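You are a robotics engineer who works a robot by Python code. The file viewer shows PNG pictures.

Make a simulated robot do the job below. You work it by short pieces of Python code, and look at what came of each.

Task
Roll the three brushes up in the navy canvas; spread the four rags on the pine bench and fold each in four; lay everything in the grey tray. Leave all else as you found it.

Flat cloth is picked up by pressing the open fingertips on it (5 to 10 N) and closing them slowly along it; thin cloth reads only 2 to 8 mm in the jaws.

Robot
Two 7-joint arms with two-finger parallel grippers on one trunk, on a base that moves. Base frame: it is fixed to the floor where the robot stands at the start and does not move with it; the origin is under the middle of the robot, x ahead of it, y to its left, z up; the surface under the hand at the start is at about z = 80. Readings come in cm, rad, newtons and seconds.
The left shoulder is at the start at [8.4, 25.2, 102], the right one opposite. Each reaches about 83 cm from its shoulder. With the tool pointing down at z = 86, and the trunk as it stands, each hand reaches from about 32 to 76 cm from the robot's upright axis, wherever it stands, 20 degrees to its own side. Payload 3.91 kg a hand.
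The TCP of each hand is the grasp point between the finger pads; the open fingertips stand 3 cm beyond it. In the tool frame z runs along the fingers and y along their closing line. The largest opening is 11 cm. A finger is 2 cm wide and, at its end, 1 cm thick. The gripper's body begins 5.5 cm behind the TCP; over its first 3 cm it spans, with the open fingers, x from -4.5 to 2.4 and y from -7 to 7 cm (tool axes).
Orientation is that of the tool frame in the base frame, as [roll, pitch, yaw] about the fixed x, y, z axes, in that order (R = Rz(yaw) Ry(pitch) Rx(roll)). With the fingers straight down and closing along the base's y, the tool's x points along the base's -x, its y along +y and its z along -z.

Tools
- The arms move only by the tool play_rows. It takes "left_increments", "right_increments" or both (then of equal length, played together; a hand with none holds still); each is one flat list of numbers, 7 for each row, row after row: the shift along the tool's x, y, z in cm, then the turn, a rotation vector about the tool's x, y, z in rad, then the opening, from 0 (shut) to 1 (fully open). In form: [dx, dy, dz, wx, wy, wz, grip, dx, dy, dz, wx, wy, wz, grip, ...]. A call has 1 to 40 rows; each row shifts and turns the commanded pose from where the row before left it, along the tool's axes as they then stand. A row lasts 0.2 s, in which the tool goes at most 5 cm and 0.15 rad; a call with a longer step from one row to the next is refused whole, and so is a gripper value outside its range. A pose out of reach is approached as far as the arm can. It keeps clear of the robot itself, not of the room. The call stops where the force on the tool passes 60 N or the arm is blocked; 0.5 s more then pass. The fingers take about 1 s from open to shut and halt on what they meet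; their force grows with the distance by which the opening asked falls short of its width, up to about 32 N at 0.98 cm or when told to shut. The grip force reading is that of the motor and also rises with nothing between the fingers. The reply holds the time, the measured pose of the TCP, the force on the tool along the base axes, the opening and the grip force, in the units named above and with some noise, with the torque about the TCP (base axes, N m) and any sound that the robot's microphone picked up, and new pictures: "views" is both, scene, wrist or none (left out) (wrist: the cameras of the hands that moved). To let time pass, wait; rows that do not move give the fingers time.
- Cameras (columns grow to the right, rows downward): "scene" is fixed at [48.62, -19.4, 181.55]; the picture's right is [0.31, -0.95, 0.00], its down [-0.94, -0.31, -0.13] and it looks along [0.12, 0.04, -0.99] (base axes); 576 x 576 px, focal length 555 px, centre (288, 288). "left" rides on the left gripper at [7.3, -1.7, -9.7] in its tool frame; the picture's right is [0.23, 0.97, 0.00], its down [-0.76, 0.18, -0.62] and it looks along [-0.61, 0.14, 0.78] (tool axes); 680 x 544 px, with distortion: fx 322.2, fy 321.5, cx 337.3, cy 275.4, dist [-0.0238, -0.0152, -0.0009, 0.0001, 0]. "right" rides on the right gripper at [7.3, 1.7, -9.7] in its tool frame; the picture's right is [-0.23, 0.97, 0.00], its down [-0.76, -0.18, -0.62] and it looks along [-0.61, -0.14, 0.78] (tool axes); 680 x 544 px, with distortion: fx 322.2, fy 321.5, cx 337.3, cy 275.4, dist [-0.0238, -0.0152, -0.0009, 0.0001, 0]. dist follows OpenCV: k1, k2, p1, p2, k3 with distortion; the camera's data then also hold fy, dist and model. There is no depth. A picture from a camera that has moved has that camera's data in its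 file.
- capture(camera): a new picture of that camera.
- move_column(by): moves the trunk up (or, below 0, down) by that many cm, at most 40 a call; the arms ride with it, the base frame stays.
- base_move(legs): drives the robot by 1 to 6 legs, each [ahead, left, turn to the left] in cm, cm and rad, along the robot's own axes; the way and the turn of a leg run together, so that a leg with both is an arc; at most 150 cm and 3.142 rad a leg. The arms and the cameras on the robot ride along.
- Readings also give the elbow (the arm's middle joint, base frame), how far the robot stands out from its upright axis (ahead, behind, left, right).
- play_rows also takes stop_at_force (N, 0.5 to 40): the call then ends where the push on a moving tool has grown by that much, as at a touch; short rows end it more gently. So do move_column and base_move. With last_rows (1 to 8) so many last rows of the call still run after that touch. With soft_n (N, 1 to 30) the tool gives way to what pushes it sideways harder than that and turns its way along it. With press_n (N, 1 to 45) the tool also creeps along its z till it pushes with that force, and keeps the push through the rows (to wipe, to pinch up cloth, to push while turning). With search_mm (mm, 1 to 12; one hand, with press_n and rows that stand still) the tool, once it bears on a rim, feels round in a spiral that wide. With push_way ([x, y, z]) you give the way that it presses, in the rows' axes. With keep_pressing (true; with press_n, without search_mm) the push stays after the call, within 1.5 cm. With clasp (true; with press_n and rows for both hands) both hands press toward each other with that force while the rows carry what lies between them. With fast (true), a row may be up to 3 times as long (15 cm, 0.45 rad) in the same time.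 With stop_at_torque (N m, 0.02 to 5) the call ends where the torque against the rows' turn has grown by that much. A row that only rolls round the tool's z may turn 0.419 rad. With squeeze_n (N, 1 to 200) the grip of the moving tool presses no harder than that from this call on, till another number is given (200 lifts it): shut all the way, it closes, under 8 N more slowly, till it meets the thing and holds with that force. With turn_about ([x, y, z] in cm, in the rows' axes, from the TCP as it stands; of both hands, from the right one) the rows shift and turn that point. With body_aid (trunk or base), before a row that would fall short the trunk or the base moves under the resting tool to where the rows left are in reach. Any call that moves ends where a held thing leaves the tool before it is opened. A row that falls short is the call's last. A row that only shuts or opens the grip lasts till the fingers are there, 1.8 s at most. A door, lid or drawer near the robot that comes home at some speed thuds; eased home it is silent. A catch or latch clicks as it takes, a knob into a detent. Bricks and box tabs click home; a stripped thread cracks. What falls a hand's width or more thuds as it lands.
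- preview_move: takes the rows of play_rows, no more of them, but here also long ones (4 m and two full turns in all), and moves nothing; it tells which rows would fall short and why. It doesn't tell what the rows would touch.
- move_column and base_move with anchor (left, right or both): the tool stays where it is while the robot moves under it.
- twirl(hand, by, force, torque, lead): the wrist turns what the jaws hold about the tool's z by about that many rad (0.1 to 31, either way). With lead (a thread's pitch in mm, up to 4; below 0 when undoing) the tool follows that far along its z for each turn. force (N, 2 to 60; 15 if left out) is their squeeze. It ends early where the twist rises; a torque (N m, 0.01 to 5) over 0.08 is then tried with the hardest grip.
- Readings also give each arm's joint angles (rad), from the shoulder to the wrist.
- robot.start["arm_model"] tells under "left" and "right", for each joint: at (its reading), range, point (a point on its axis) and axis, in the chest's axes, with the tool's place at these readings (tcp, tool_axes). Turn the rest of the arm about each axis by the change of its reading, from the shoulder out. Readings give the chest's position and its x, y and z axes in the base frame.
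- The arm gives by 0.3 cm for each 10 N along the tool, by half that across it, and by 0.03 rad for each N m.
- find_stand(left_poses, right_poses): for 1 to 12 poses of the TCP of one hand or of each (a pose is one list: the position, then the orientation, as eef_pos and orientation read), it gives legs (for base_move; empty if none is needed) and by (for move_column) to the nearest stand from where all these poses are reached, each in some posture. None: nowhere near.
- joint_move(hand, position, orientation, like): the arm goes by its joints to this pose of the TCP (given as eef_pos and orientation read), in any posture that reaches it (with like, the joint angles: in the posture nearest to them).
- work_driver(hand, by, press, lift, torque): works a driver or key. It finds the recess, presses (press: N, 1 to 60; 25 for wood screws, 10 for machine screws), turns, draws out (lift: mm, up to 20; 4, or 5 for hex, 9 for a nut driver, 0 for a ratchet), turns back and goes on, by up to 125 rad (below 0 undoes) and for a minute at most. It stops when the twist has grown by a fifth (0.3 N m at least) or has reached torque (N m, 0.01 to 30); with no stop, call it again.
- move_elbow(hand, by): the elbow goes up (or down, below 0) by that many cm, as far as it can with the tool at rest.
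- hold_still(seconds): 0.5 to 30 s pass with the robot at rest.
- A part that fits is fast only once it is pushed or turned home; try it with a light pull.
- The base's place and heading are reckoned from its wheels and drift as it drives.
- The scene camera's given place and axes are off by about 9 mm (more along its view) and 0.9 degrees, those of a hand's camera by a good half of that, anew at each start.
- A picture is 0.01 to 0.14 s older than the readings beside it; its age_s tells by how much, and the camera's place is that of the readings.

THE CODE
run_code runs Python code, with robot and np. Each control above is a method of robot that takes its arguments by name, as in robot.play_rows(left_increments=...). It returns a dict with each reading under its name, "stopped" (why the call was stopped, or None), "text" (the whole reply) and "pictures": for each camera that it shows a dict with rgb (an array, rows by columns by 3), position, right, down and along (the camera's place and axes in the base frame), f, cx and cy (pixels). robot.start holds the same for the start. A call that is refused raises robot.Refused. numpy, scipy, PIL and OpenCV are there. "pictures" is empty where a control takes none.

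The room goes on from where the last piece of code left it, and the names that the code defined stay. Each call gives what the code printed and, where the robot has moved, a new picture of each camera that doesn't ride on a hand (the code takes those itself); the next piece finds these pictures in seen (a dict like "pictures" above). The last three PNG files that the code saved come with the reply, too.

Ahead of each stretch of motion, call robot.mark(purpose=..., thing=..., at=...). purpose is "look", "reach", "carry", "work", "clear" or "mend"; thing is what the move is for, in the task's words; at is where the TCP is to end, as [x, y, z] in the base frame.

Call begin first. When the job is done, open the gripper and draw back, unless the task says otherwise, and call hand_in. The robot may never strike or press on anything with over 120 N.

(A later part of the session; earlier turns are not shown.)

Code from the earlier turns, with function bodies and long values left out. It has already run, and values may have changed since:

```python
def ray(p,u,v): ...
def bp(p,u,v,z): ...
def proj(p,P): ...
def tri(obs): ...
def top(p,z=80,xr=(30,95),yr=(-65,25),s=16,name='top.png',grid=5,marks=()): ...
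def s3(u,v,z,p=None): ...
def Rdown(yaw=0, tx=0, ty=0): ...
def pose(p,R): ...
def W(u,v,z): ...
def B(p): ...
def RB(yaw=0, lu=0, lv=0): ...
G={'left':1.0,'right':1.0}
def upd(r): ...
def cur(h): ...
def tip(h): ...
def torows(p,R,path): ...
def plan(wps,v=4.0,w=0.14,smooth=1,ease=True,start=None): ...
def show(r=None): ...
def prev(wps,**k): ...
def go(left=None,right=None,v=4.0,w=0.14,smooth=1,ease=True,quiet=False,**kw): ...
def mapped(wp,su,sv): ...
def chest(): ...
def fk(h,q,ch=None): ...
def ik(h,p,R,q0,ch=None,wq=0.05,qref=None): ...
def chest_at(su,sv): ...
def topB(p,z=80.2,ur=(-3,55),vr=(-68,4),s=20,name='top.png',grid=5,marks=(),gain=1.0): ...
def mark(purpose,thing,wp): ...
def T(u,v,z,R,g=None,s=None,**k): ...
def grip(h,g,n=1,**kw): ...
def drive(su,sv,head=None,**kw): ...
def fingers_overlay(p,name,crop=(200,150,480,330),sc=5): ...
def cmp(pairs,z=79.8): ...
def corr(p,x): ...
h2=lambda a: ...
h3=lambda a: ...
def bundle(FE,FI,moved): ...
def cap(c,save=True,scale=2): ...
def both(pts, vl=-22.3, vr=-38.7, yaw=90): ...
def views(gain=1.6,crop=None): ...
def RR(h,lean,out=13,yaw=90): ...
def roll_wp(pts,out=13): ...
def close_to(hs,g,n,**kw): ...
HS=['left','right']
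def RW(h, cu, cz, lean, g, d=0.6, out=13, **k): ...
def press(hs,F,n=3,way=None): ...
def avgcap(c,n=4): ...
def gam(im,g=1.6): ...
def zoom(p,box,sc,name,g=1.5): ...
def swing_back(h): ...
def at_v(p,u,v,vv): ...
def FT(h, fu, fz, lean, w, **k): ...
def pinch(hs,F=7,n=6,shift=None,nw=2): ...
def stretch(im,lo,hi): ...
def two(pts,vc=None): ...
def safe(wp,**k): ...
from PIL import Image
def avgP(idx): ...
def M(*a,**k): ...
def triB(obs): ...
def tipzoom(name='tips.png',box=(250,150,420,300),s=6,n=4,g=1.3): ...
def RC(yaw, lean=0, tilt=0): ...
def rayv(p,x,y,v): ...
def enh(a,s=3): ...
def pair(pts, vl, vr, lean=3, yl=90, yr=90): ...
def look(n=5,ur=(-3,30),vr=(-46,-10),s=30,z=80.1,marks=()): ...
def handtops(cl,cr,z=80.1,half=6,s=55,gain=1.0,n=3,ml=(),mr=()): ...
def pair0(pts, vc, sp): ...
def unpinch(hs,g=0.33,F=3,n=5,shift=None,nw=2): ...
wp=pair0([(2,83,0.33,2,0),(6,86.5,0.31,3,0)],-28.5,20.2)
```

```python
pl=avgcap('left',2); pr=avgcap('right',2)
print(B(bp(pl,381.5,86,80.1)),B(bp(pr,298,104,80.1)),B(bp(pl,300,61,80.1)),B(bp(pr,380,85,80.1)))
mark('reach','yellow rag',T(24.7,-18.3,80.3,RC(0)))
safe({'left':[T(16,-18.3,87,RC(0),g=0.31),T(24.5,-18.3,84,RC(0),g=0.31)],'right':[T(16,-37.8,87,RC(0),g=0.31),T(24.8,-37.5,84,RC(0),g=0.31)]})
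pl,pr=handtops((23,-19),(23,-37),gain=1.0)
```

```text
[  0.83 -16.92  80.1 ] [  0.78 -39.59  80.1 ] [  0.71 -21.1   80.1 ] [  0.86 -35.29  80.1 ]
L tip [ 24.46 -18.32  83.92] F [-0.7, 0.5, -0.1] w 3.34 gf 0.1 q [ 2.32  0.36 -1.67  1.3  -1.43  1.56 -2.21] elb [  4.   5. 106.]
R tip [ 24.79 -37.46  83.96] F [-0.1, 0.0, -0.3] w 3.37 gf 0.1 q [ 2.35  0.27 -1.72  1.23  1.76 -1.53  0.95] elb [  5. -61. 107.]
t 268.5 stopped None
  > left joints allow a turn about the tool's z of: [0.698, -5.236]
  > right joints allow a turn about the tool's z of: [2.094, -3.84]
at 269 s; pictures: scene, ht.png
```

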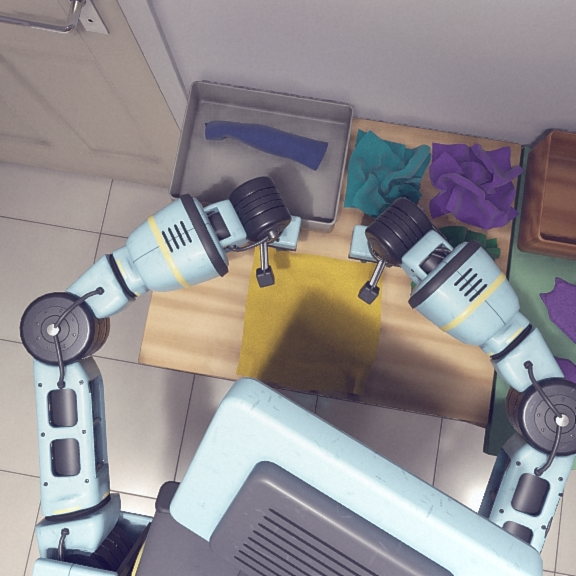

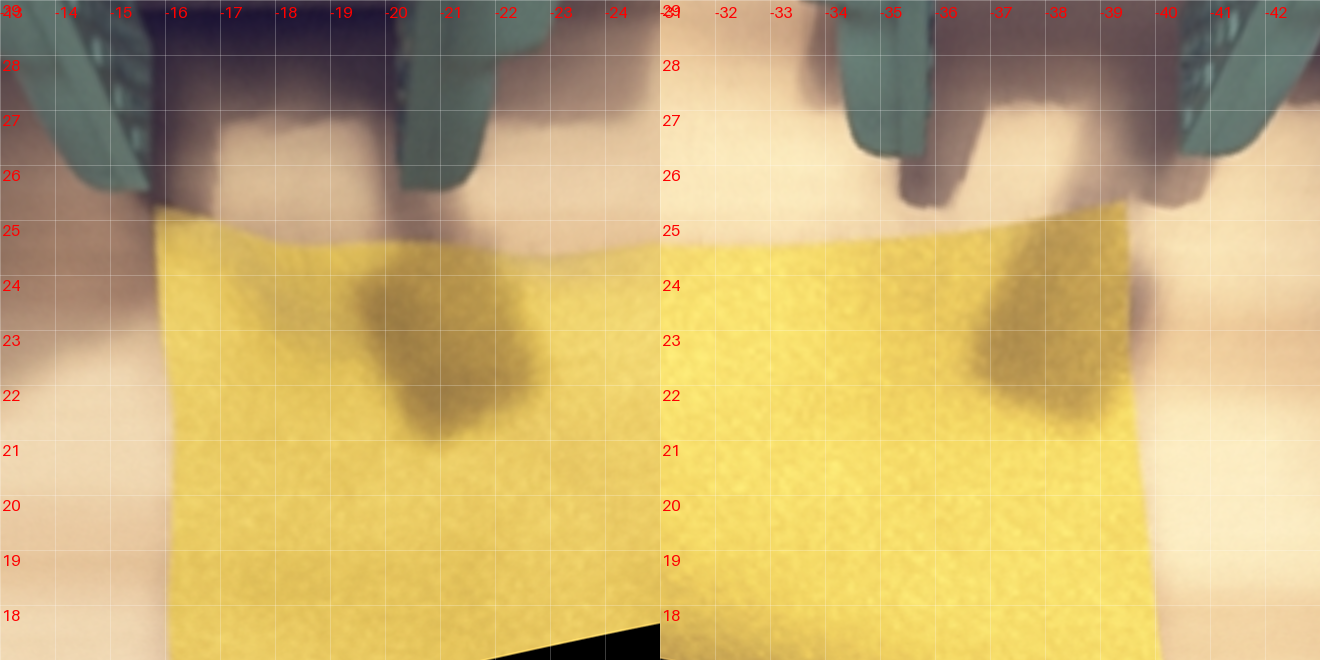

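```python
safe({'left':[T(24.5,-18.1,80.3,RC(-3),g=0.31,s=2)],'right':[T(24.8,-37.25,80.35,RC(5),g=0.31,s=2)]},quiet=True)
pinch(HS,F=7,n=7,nw=3,shift={'left':(-0.05,-1.45),'right':(-0.1,1.45)})
tipzoom(box=(220,150,440,300),s=5)
```

```text
L tip [ 24.49 -19.5   79.74] F [-1.0, 2.6, 7.9] w 0.23 gf 31.8 q [ 2.25  0.33 -1.69  1.28 -1.48  1.5  -2.24] elb [  4.   3. 104.]
R tip [ 24.62 -35.89  79.91] F [1.0, -2.1, 8.9] w 0.23 gf 31.9 q [ 2.29  0.23 -1.75  1.22  1.72 -1.46  0.88] elb [  5. -59. 105.]
t 272.4 stopped None
  > left joints allow a turn about the tool's z of: [0.698, -5.236]
  > right joints allow a turn about the tool's z of: [2.094, -3.84]
at 272 s; pictures: scene, tips.png
```

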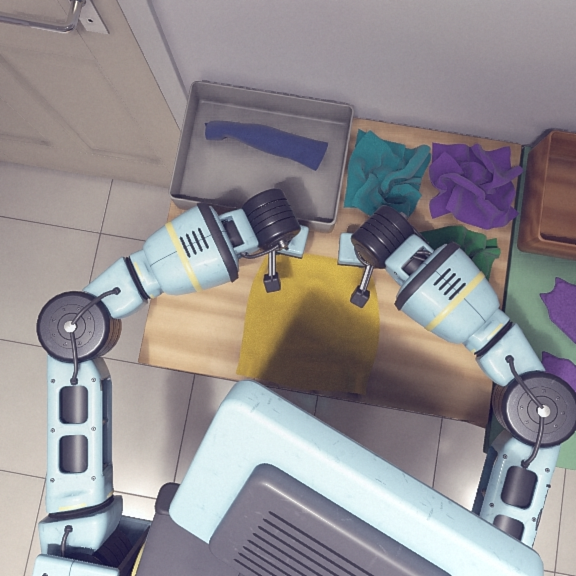

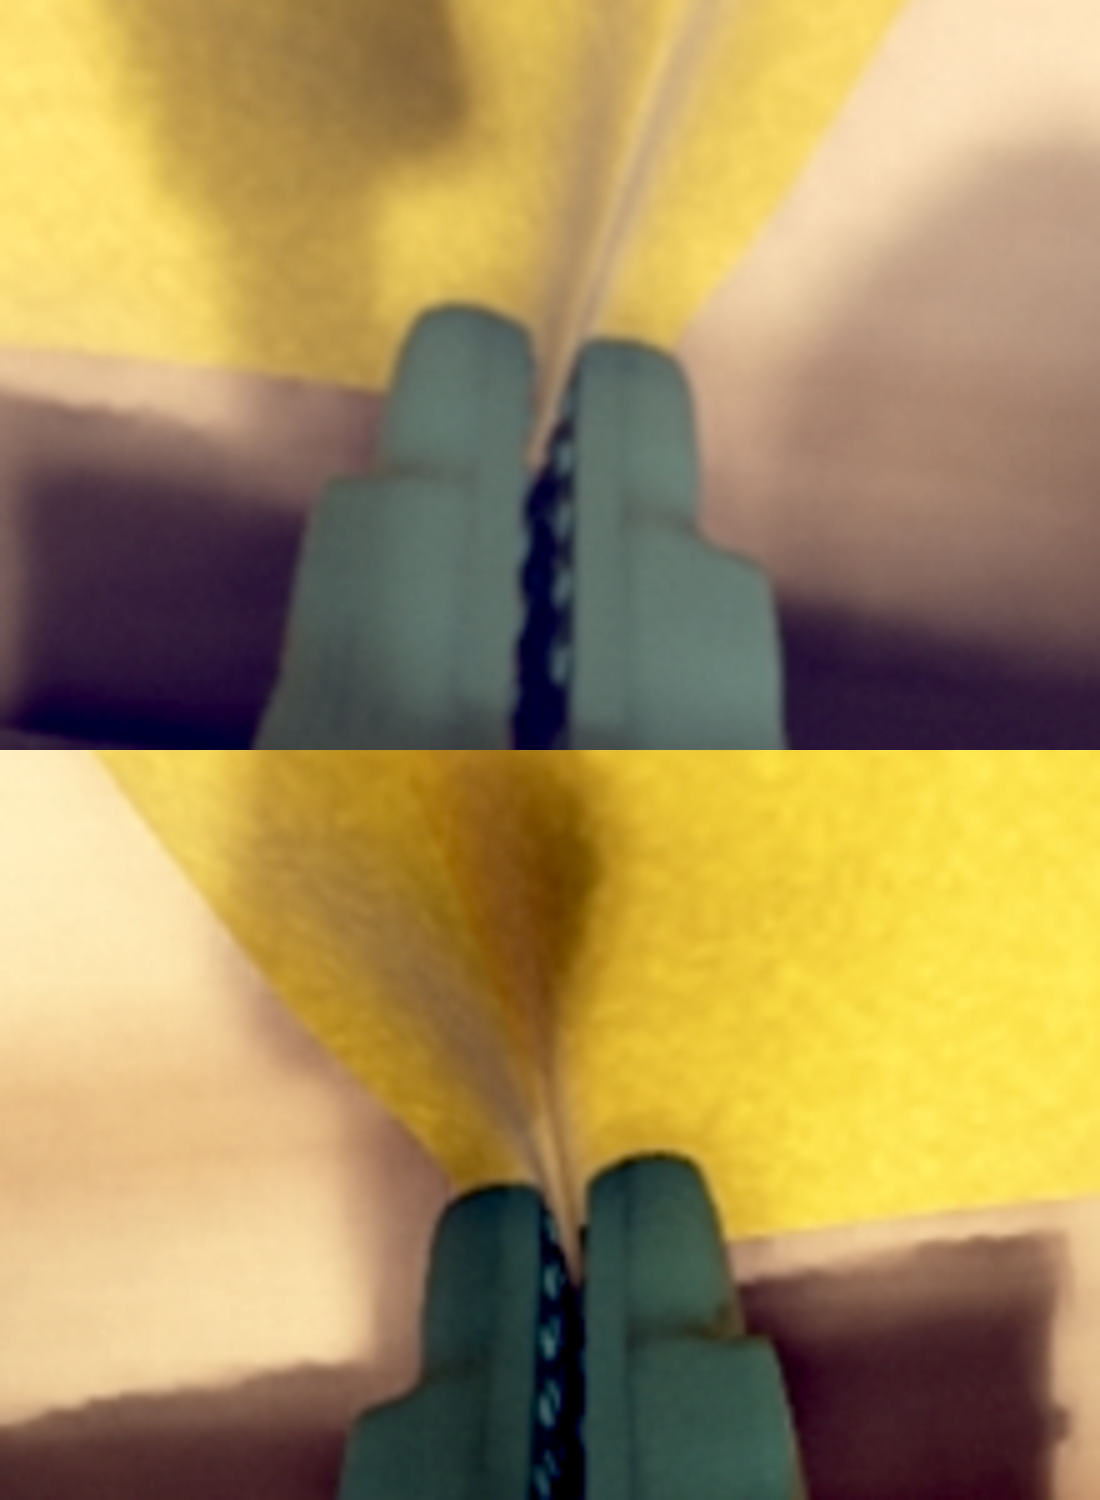

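```python
def pairF(pts,vc,sp,z0=0.1):
    # pts: (u,z,grip,speed,wrist lean toward +u,toe(left yaw),outward tilt[,spacing[,vc]])
    L=[];R=[]
    for q in pts:
        u,z,g,s,t,toe,out=q[:7]; w=q[7] if len(q)>7 else sp; c=q[8] if len(q)>8 else vc
        L.append(T(u,c+w/2,z,RB(toe,t,out),g=g,s=s)); R.append(T(u,c-w/2,z+z0,RB(-toe,t,-out),g=g,s=s))
    return {'left':L,'right':R}
for t in (-20,-30,-40,-50):
    wp=pairF([(23,84,0,2,t*.1,0,1,16.5,-27.75),(18,88.5,0,2.5,t*.35,5,3,16.7,-27.9),(11,89,0,2.5,t*.65,10,4),(5,86,0,2.5,t*.9,15,5),(1.6,82.5,0,1.5,t,15,5)],-28.25,16.8)
    print(t,prev(wp)[:300])
```

```text
-20 every row is in reach
-30 left hand would fall short: row 15, 16, 17 (row 15: joint 4 at its end (1 is at the shoulder); short by 0.7 cm and 0.0 rad; the last pose is in reach with the trunk moved by 10.0 cm; with body_aid the robot looks for a place from which the rows are in reach)
right hand would fall short: row 17 (row 
-40 left hand would fall short: row 14, 15, 16, 17, 18 (row 14: joint 4 at its end (1 is at the shoulder); short by 0.7 cm and 0.017 rad; the last pose is in reach with the trunk moved by 15.0 cm; with body_aid the robot looks for a place from which the rows are in reach)
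right hand would fall short: ro
-50 left hand would fall short: row 13, 14, 15, 16, 17, 18 (row 13: joint 4 at its end (1 is at the shoulder); short by 0.6 cm and 0.017 rad; the last pose is in reach with the trunk moved by 15.0 cm; with body_aid the robot looks for a place from which the rows are in reach)
right hand would fall short
at 272 s; pictures: scene
```

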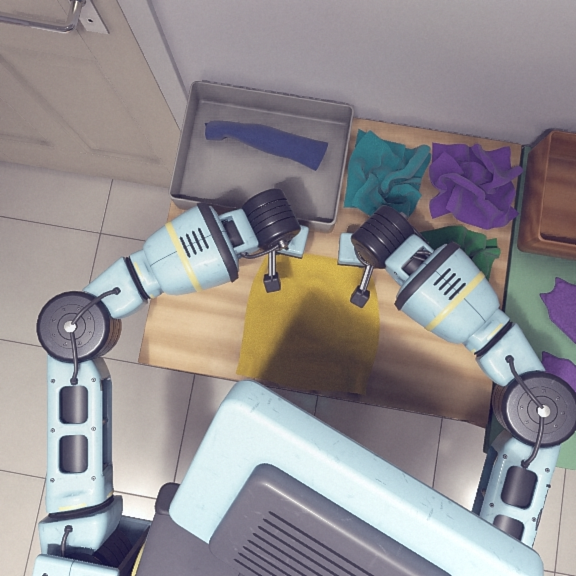

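```python
t=-22
wp=pairF([(23,84,0,2,t*.1,0,1,16.5,-27.75),(18,88.5,0,2.5,t*.35,5,3,16.7,-27.9),(11,89,0,2.5,t*.65,10,4),(5.5,86,0,2.5,t*.9,15,5),(2.2,82.8,0,1.5,t,15,5)],-28.25,16.8)
mark('work','yellow rag',wp['left'][-1])
safe(wp)
views(); ps=look()
```

```text
L tip [  2.24 -19.85  82.42] F [-0.4, 0.2, -0.1] w 0.23 gf 32.0 q [ 2.38  0.6  -1.71  2.5  -1.88  1.46 -0.96] elb [  0.  12. 107.]
R tip [  2.15 -36.52  82.47] F [-0.2, 0.0, 0.2] w 0.21 gf 32.5 q [ 2.47  0.48 -1.78  2.45  1.28 -1.4   2.28] elb [  2. -67. 110.]
t 276.5 stopped None
  > left joints allow a turn about the tool's z of: [2.094, -4.189]
  > right joints allow a turn about the tool's z of: [0.698, -5.411]
at 277 s; pictures: scene, hands.png, top.png
```

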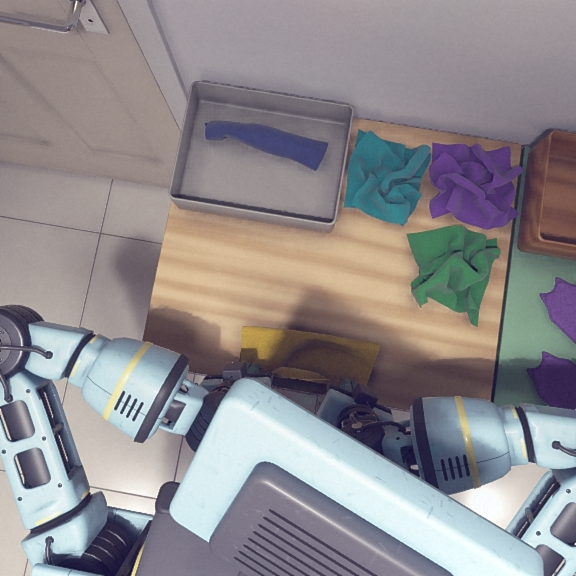

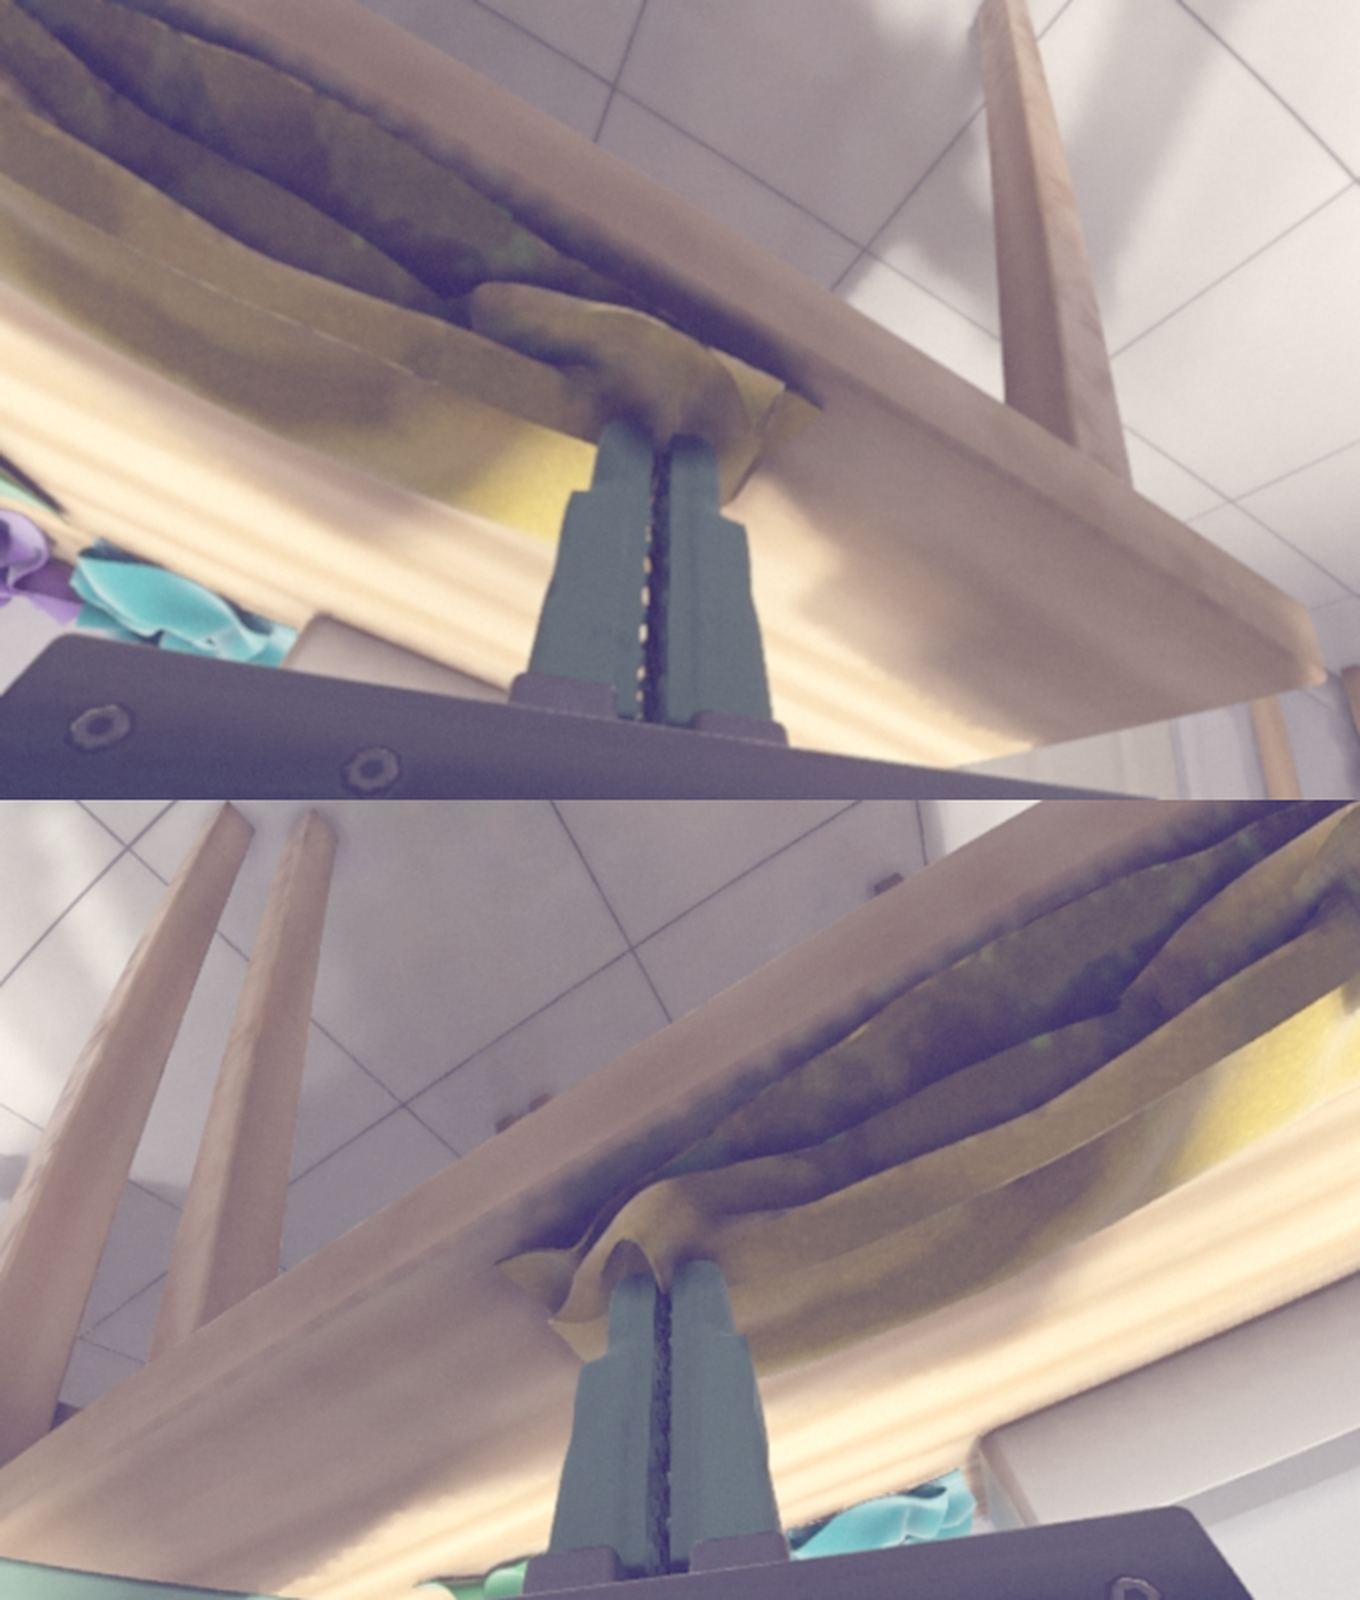

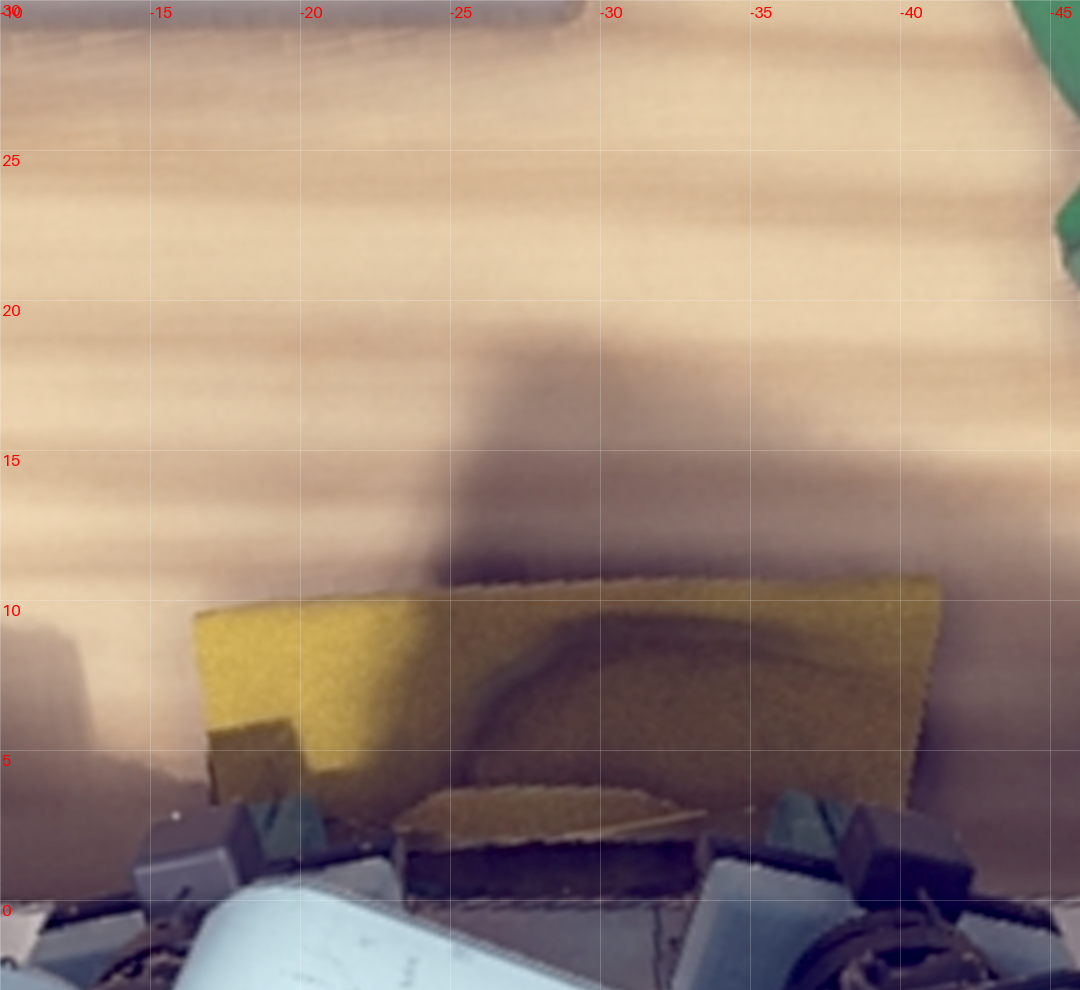

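```python
wp=pairF([(6,90,0,3,-15,10,4),(14,100,0,3.5,-5,3,2),(22,105.3,0,3,0,0,0),(26.3,106,0,1.5,0,0,0),(25,103.7,0,1.5,0,0,0),(21,100,0,2.5,0,0,0),(14.5,93.5,0,2.5,0,0,0),(11,90.5,0,1.5,0,0,0)],-28.25,16.7)
mark('mend','yellow rag',wp['left'][-1])
safe(wp)
views(); ps=look()
```

```text
L tip [ 10.92 -19.85  90.56] F [-0.4, 0.4, 0.0] w 0.23 gf 31.8 q [ 2.44  0.51 -1.55  1.85 -1.32  1.65 -1.79] elb [  1.   9. 110.]
R tip [ 11.11 -36.58  90.62] F [0.0, -0.1, -0.3] w 0.2 gf 32.4 q [ 2.5   0.43 -1.63  1.8   1.87 -1.58  1.37] elb [  2. -66. 111.]
t 282.6 stopped None
  > left joints allow a turn about the tool's z of: [1.222, -4.887]
  > right joints allow a turn about the tool's z of: [1.745, -4.363]
at 283 s; pictures: scene, hands.png, top.png
```

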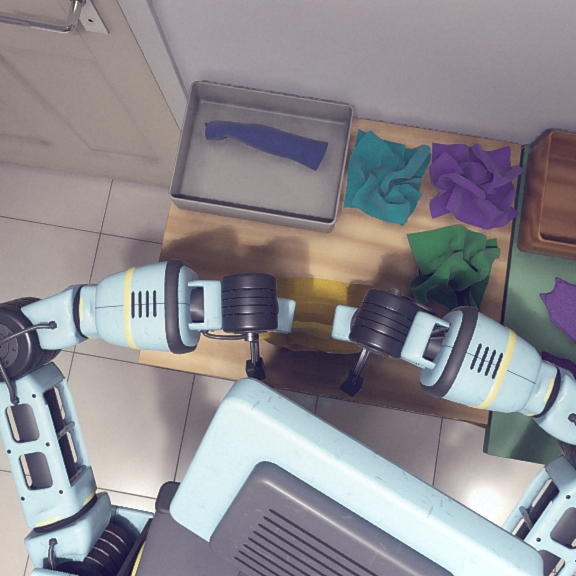

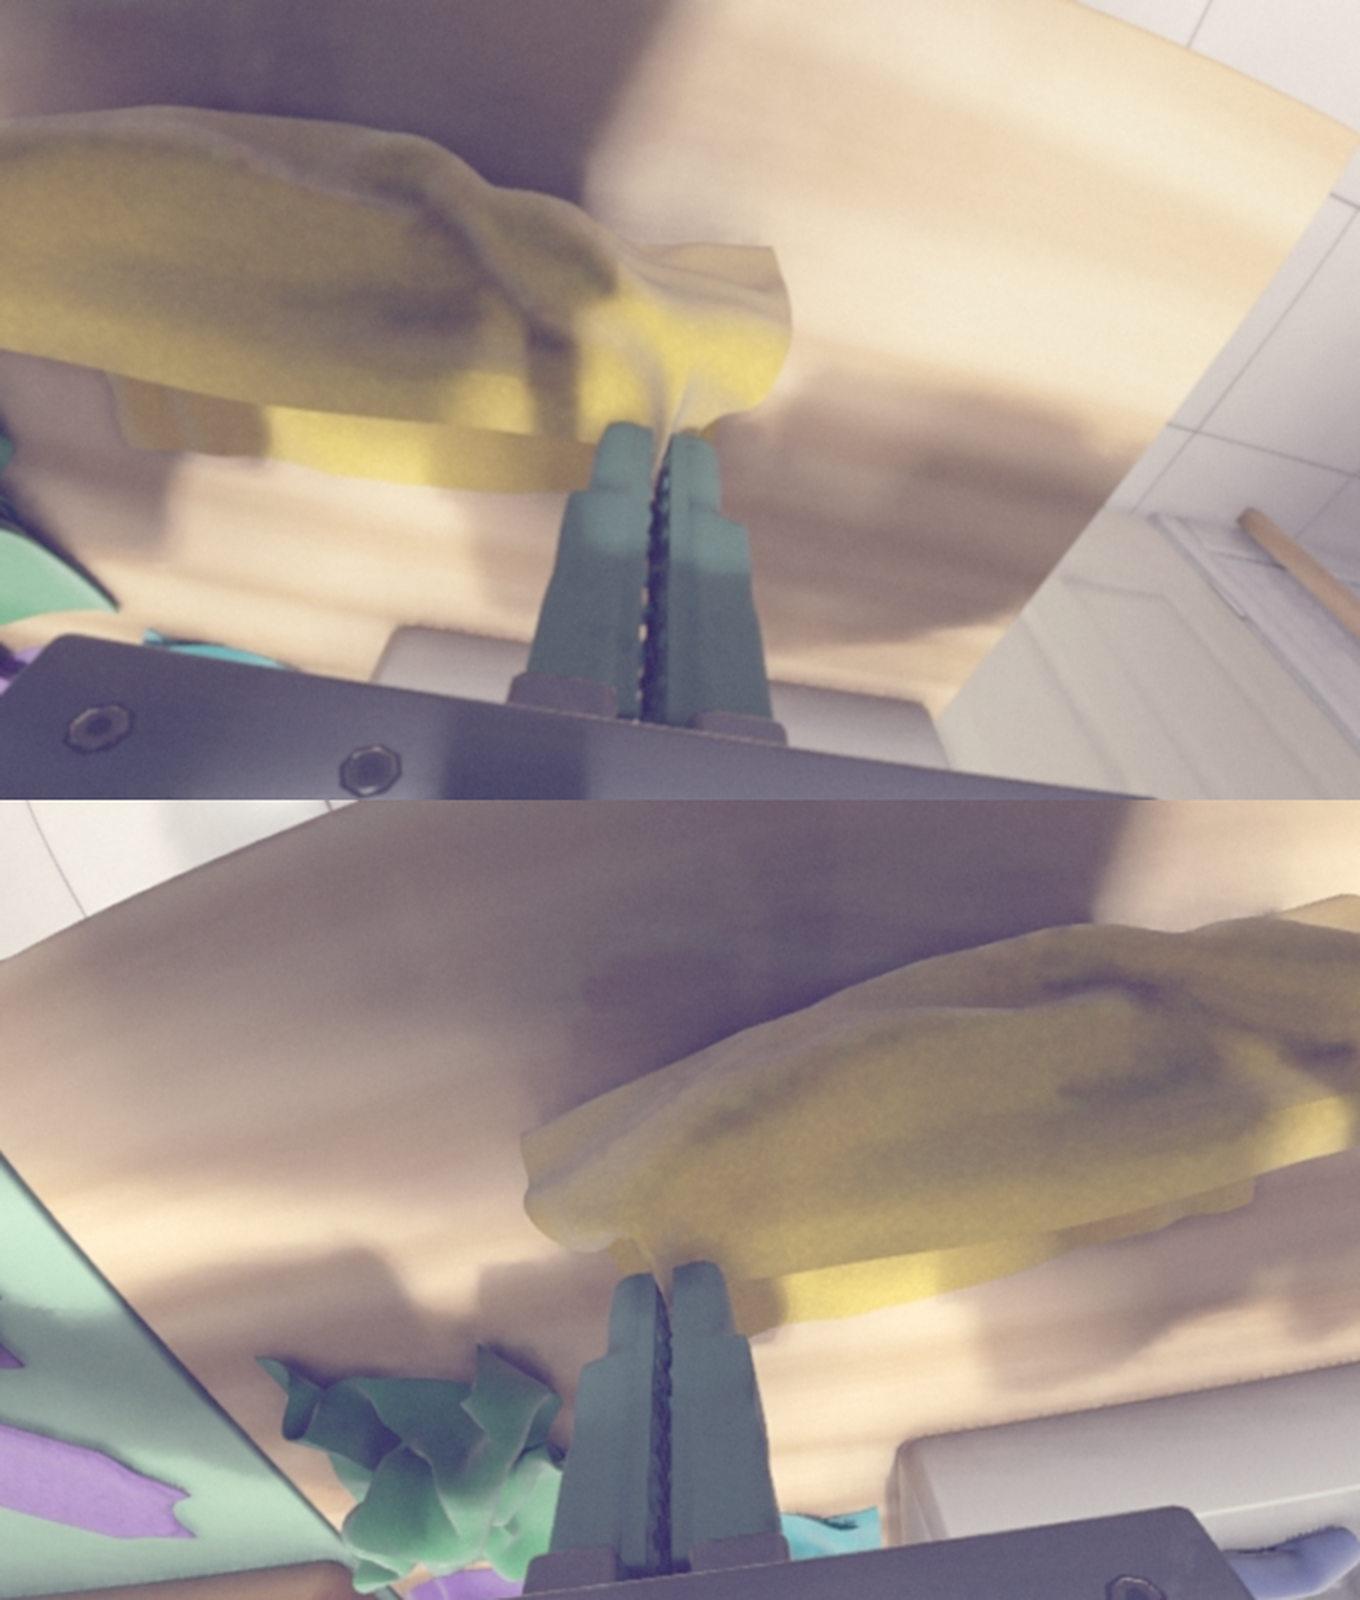

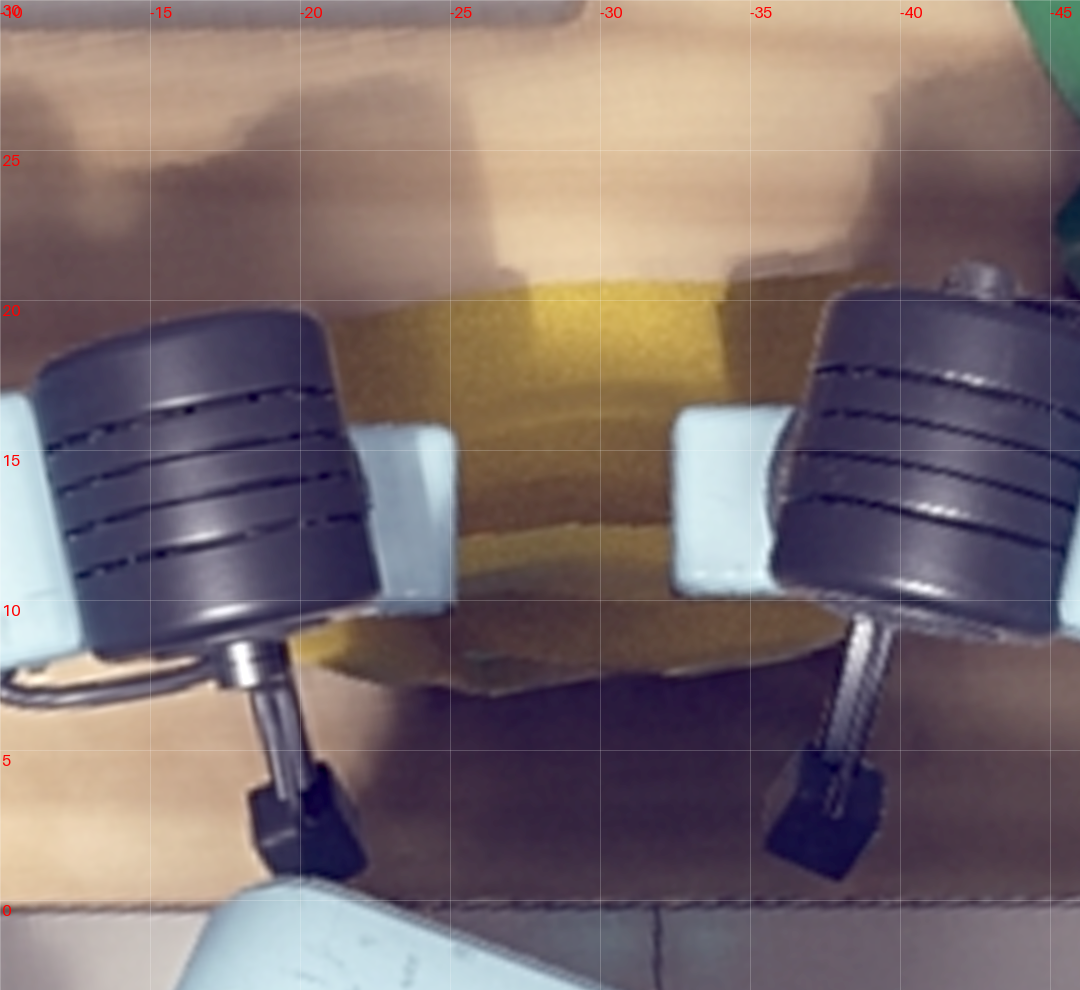

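```python
pl=avgcap('left',6); pr=avgcap('right',6)
a=enh(pl['rgb'][150:290,20:340],4); b=enh(pr['rgb'][160:300,340:660],4)
Image.fromarray(np.vstack([np.array(a),np.array(b)])).save('z.png')
print(B(bp(pl,64,223,80.2)),B(bp(pl,200,242,80.2)),B(bp(pl,285,246,80.2)),B(bp(pr,627,202,80.2)),B(bp(pr,500,228,80.2)),B(bp(pr,385,268,80.2)))
```

```text
[ 21.2  -39.88  80.2 ] [ 20.5  -28.88  80.2 ] [ 19.24 -21.93  80.2 ] [ 18.59 -15.44  80.2 ] [ 18.76 -25.1   80.2 ] [ 20.64 -34.68  80.2 ]
at 283 s; pictures: z.png
```

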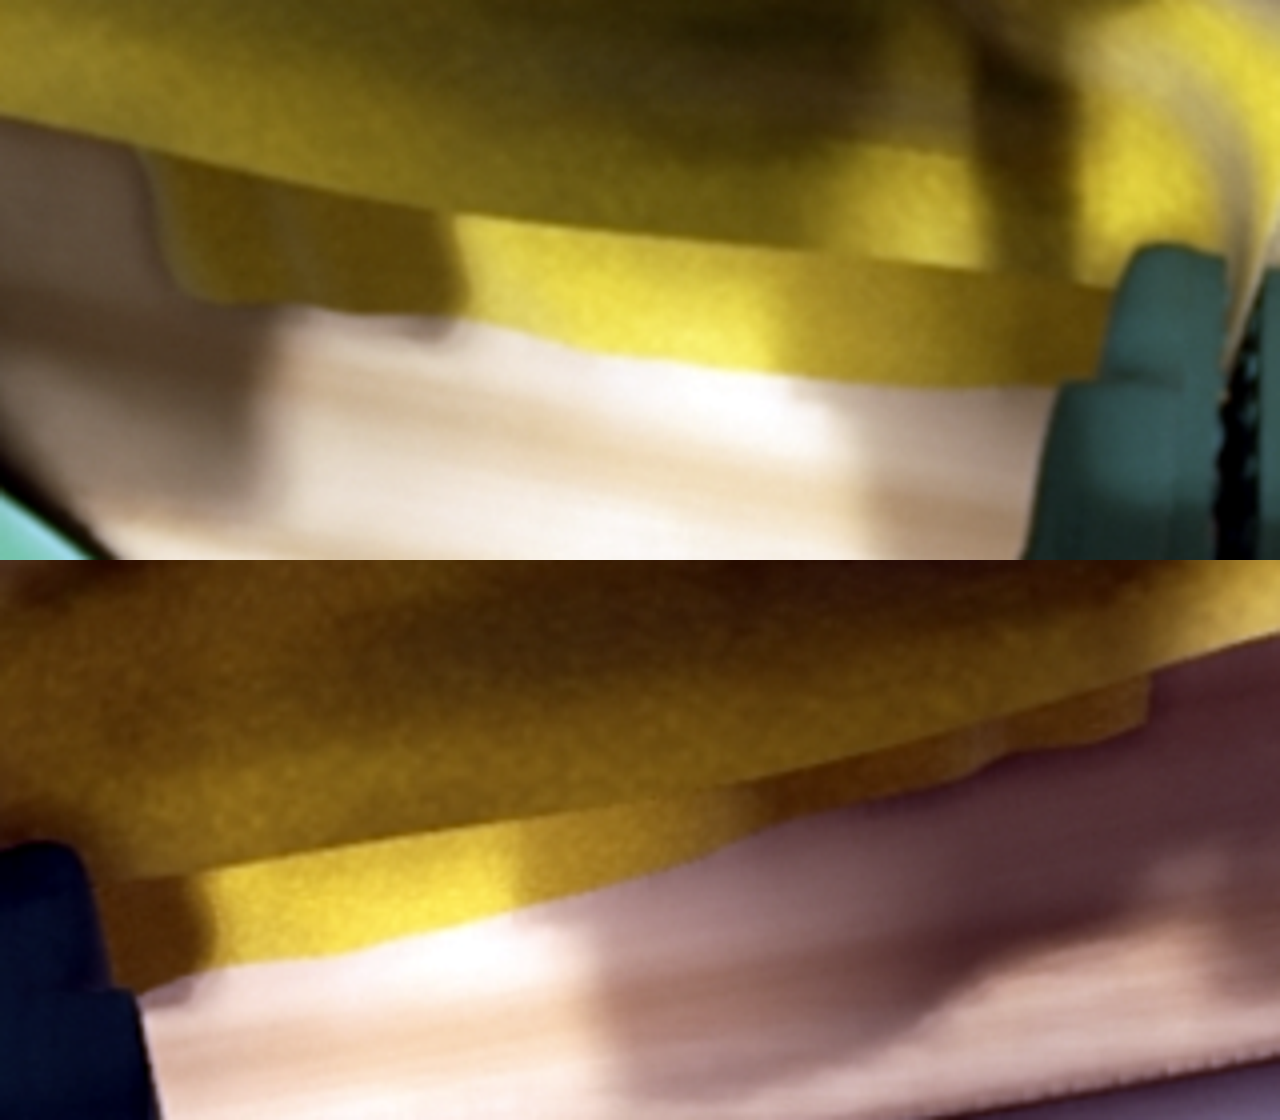

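```python
def skew(pts,vc,sp,yaw):
    # pts: (u,z,grip,speed,fraction of yaw[,spacing])
    L=[];R=[]
    for q in pts:
        u,z,g,s,f=q[:5]; w=q[5] if len(q)>5 else sp; a=np.radians(yaw*f); du,dv=-np.sin(a)*w/2,np.cos(a)*w/2
        L.append(T(u+du,vc+dv,z,RC(yaw*f),g=g,s=s)); R.append(T(u-du,vc-dv,z+0.1,RC(yaw*f),g=g,s=s))
    return {'left':L,'right':R}
wp=skew([(10.3,88.6,0,1.5,0.6),(13.5,87.7,0,2,1),(17.8,84.5,0,2,1),(19.9,81.3,0,1.2,1)],-27.7,16.7,5.5)
mark('work','yellow rag',wp['left'][-1])
safe(wp)
views(); ps=look()
```

```text
L tip [ 19.07 -19.38  81.34] F [-0.6, 0.3, 0.0] w 0.23 gf 31.9 q [ 2.28  0.43 -1.67  1.57 -1.48  1.52 -1.92] elb [  3.   7. 105.]
R tip [ 20.69 -36.07  81.33] F [-0.2, 0.0, -0.1] w 0.2 gf 31.7 q [ 2.32  0.31 -1.73  1.43  1.72 -1.48  1.01] elb [  4. -62. 106.]
t 285.7 stopped None
  > left joints allow a turn about the tool's z of: [1.047, -5.236]
  > right joints allow a turn about the tool's z of: [2.269, -4.014]
at 286 s; pictures: scene, hands.png, top.png
```

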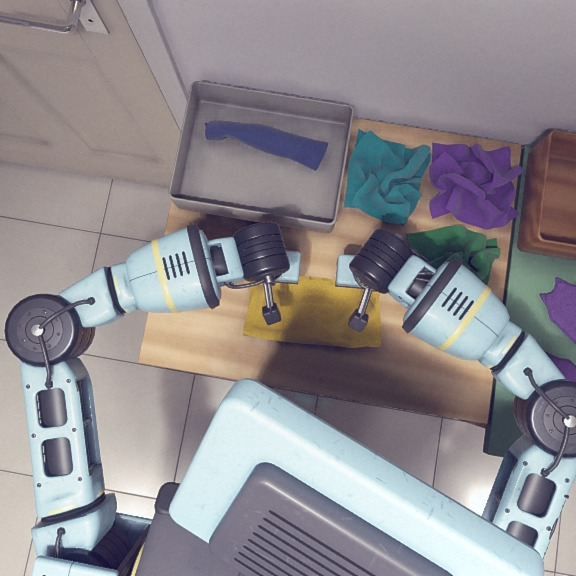

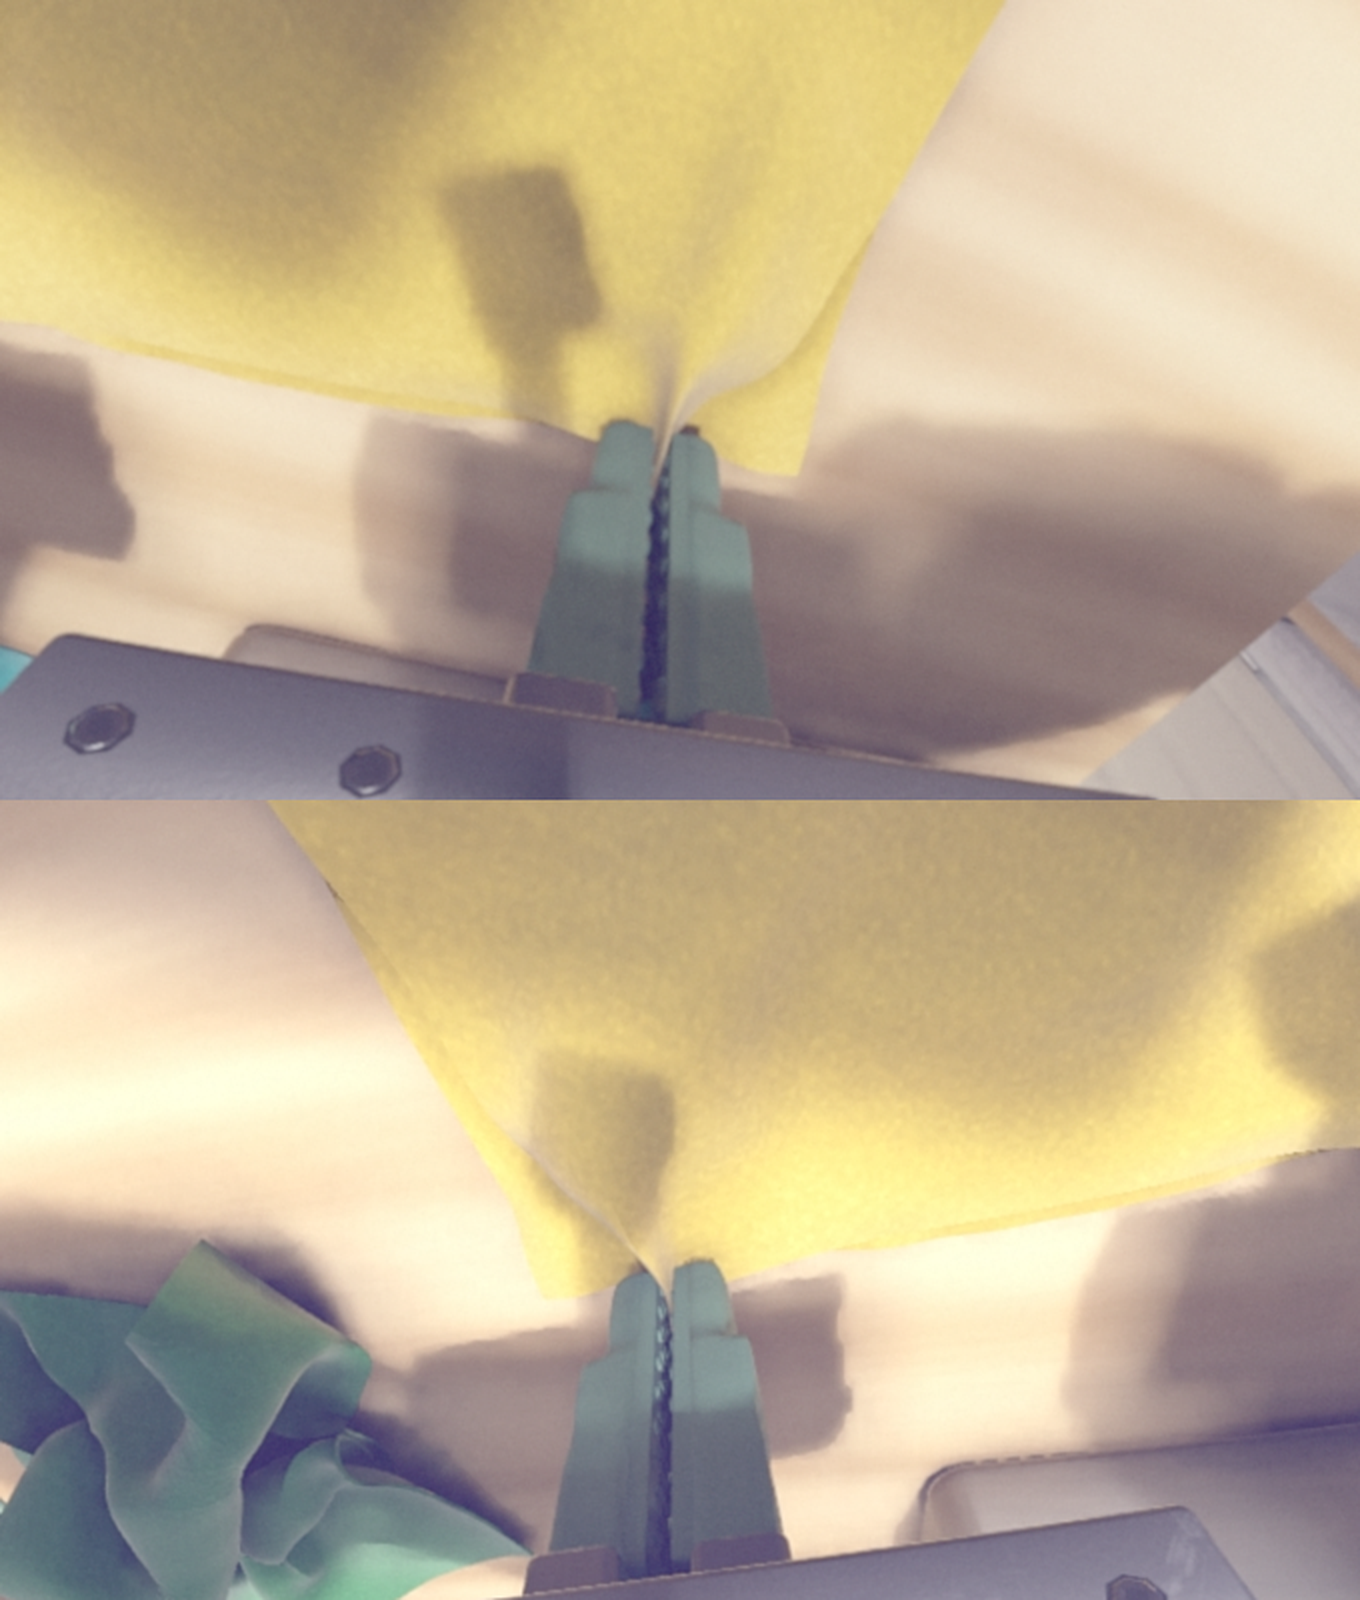

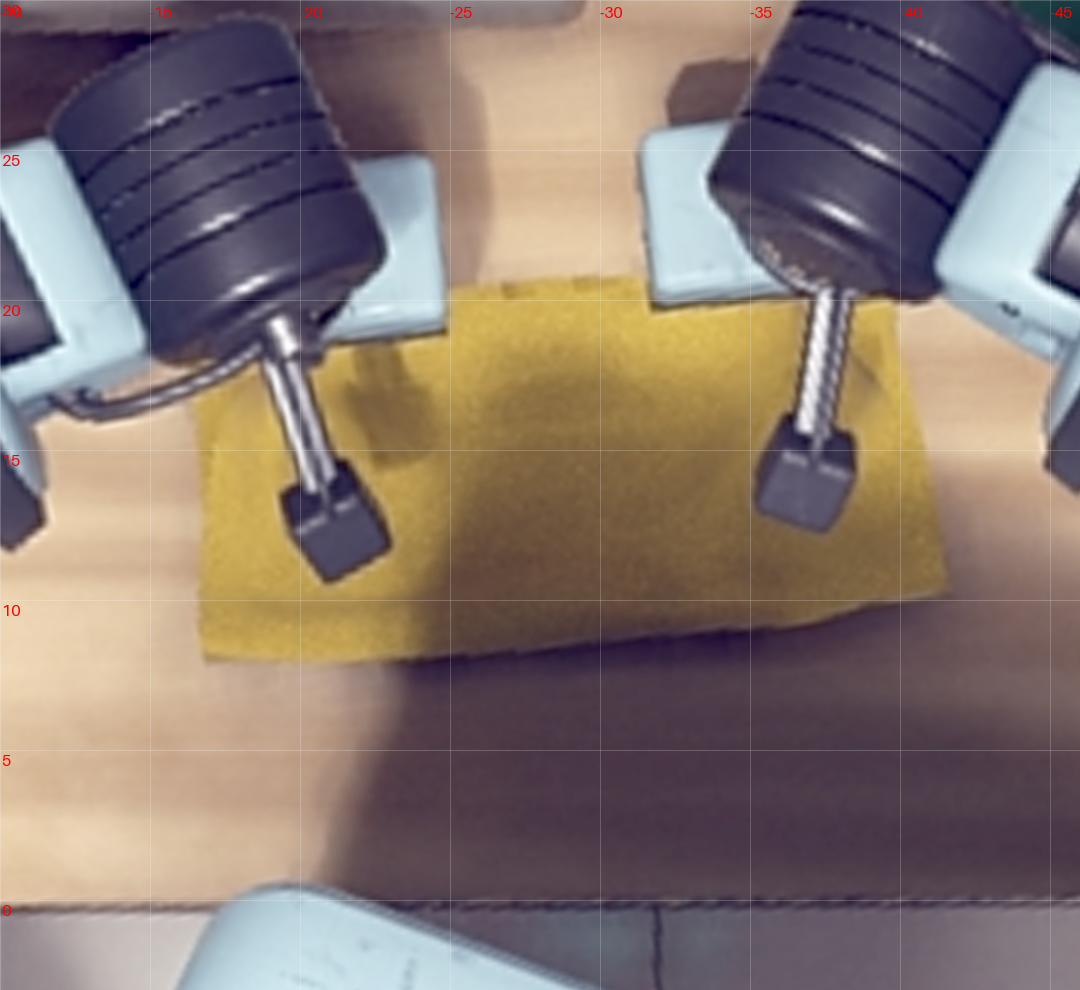

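```python
mark('clear','yellow rag',T(17,-18,86,RC(5)))
go(**skew([(19.9,80.3,0,1,1)],-27.7,16.7,5.5),smooth=0,quiet=True)
unpinch(HS,shift={'left':(-0.15,1.7),'right':(0.15,-1.7)},nw=1,F=2.5)
safe(skew([(19.8,82.5,0.33,2,1),(18.5,86.5,0.33,3,1)],-27.7,20.1,5.5))
views(); ps=look()
```

```text
L tip [ 18.92 -17.72  80.22] F [-0.6, 0.3, 0.0] w 3.61 gf 0.1 q [ 2.26  0.48 -1.67  1.6  -1.5   1.5  -1.93] elb [  3.   8. 104.]
R tip [ 20.87 -37.72  80.2 ] F [-0.1, 0.2, -0.1] w 3.64 gf 0.2 q [ 2.3   0.35 -1.74  1.46  1.7  -1.47  0.99] elb [  4. -63. 105.]
t 288.1 stopped None
  > left joints allow a turn about the tool's z of: [1.047, -4.887]
  > right joints allow a turn about the tool's z of: [1.92, -4.014]
L tip [ 17.57 -17.71  86.52] F [-0.7, 0.3, 0.2] w 3.61 gf 0.0 q [ 2.35  0.5  -1.61  1.64 -1.42  1.61 -1.9 ] elb [  2.   9. 107.]
R tip [ 19.41 -37.67  86.59] F [0.0, 0.1, -0.6] w 3.64 gf 0.1 q [ 2.38  0.38 -1.66  1.51  1.76 -1.57  1.03] elb [  3. -64. 108.]
t 289.8 stopped None
  > left joints allow a turn about the tool's z of: [1.047, -5.236]
  > right joints allow a turn about the tool's z of: [2.269, -4.014]
at 290 s; pictures: scene, hands.png, top.png
```

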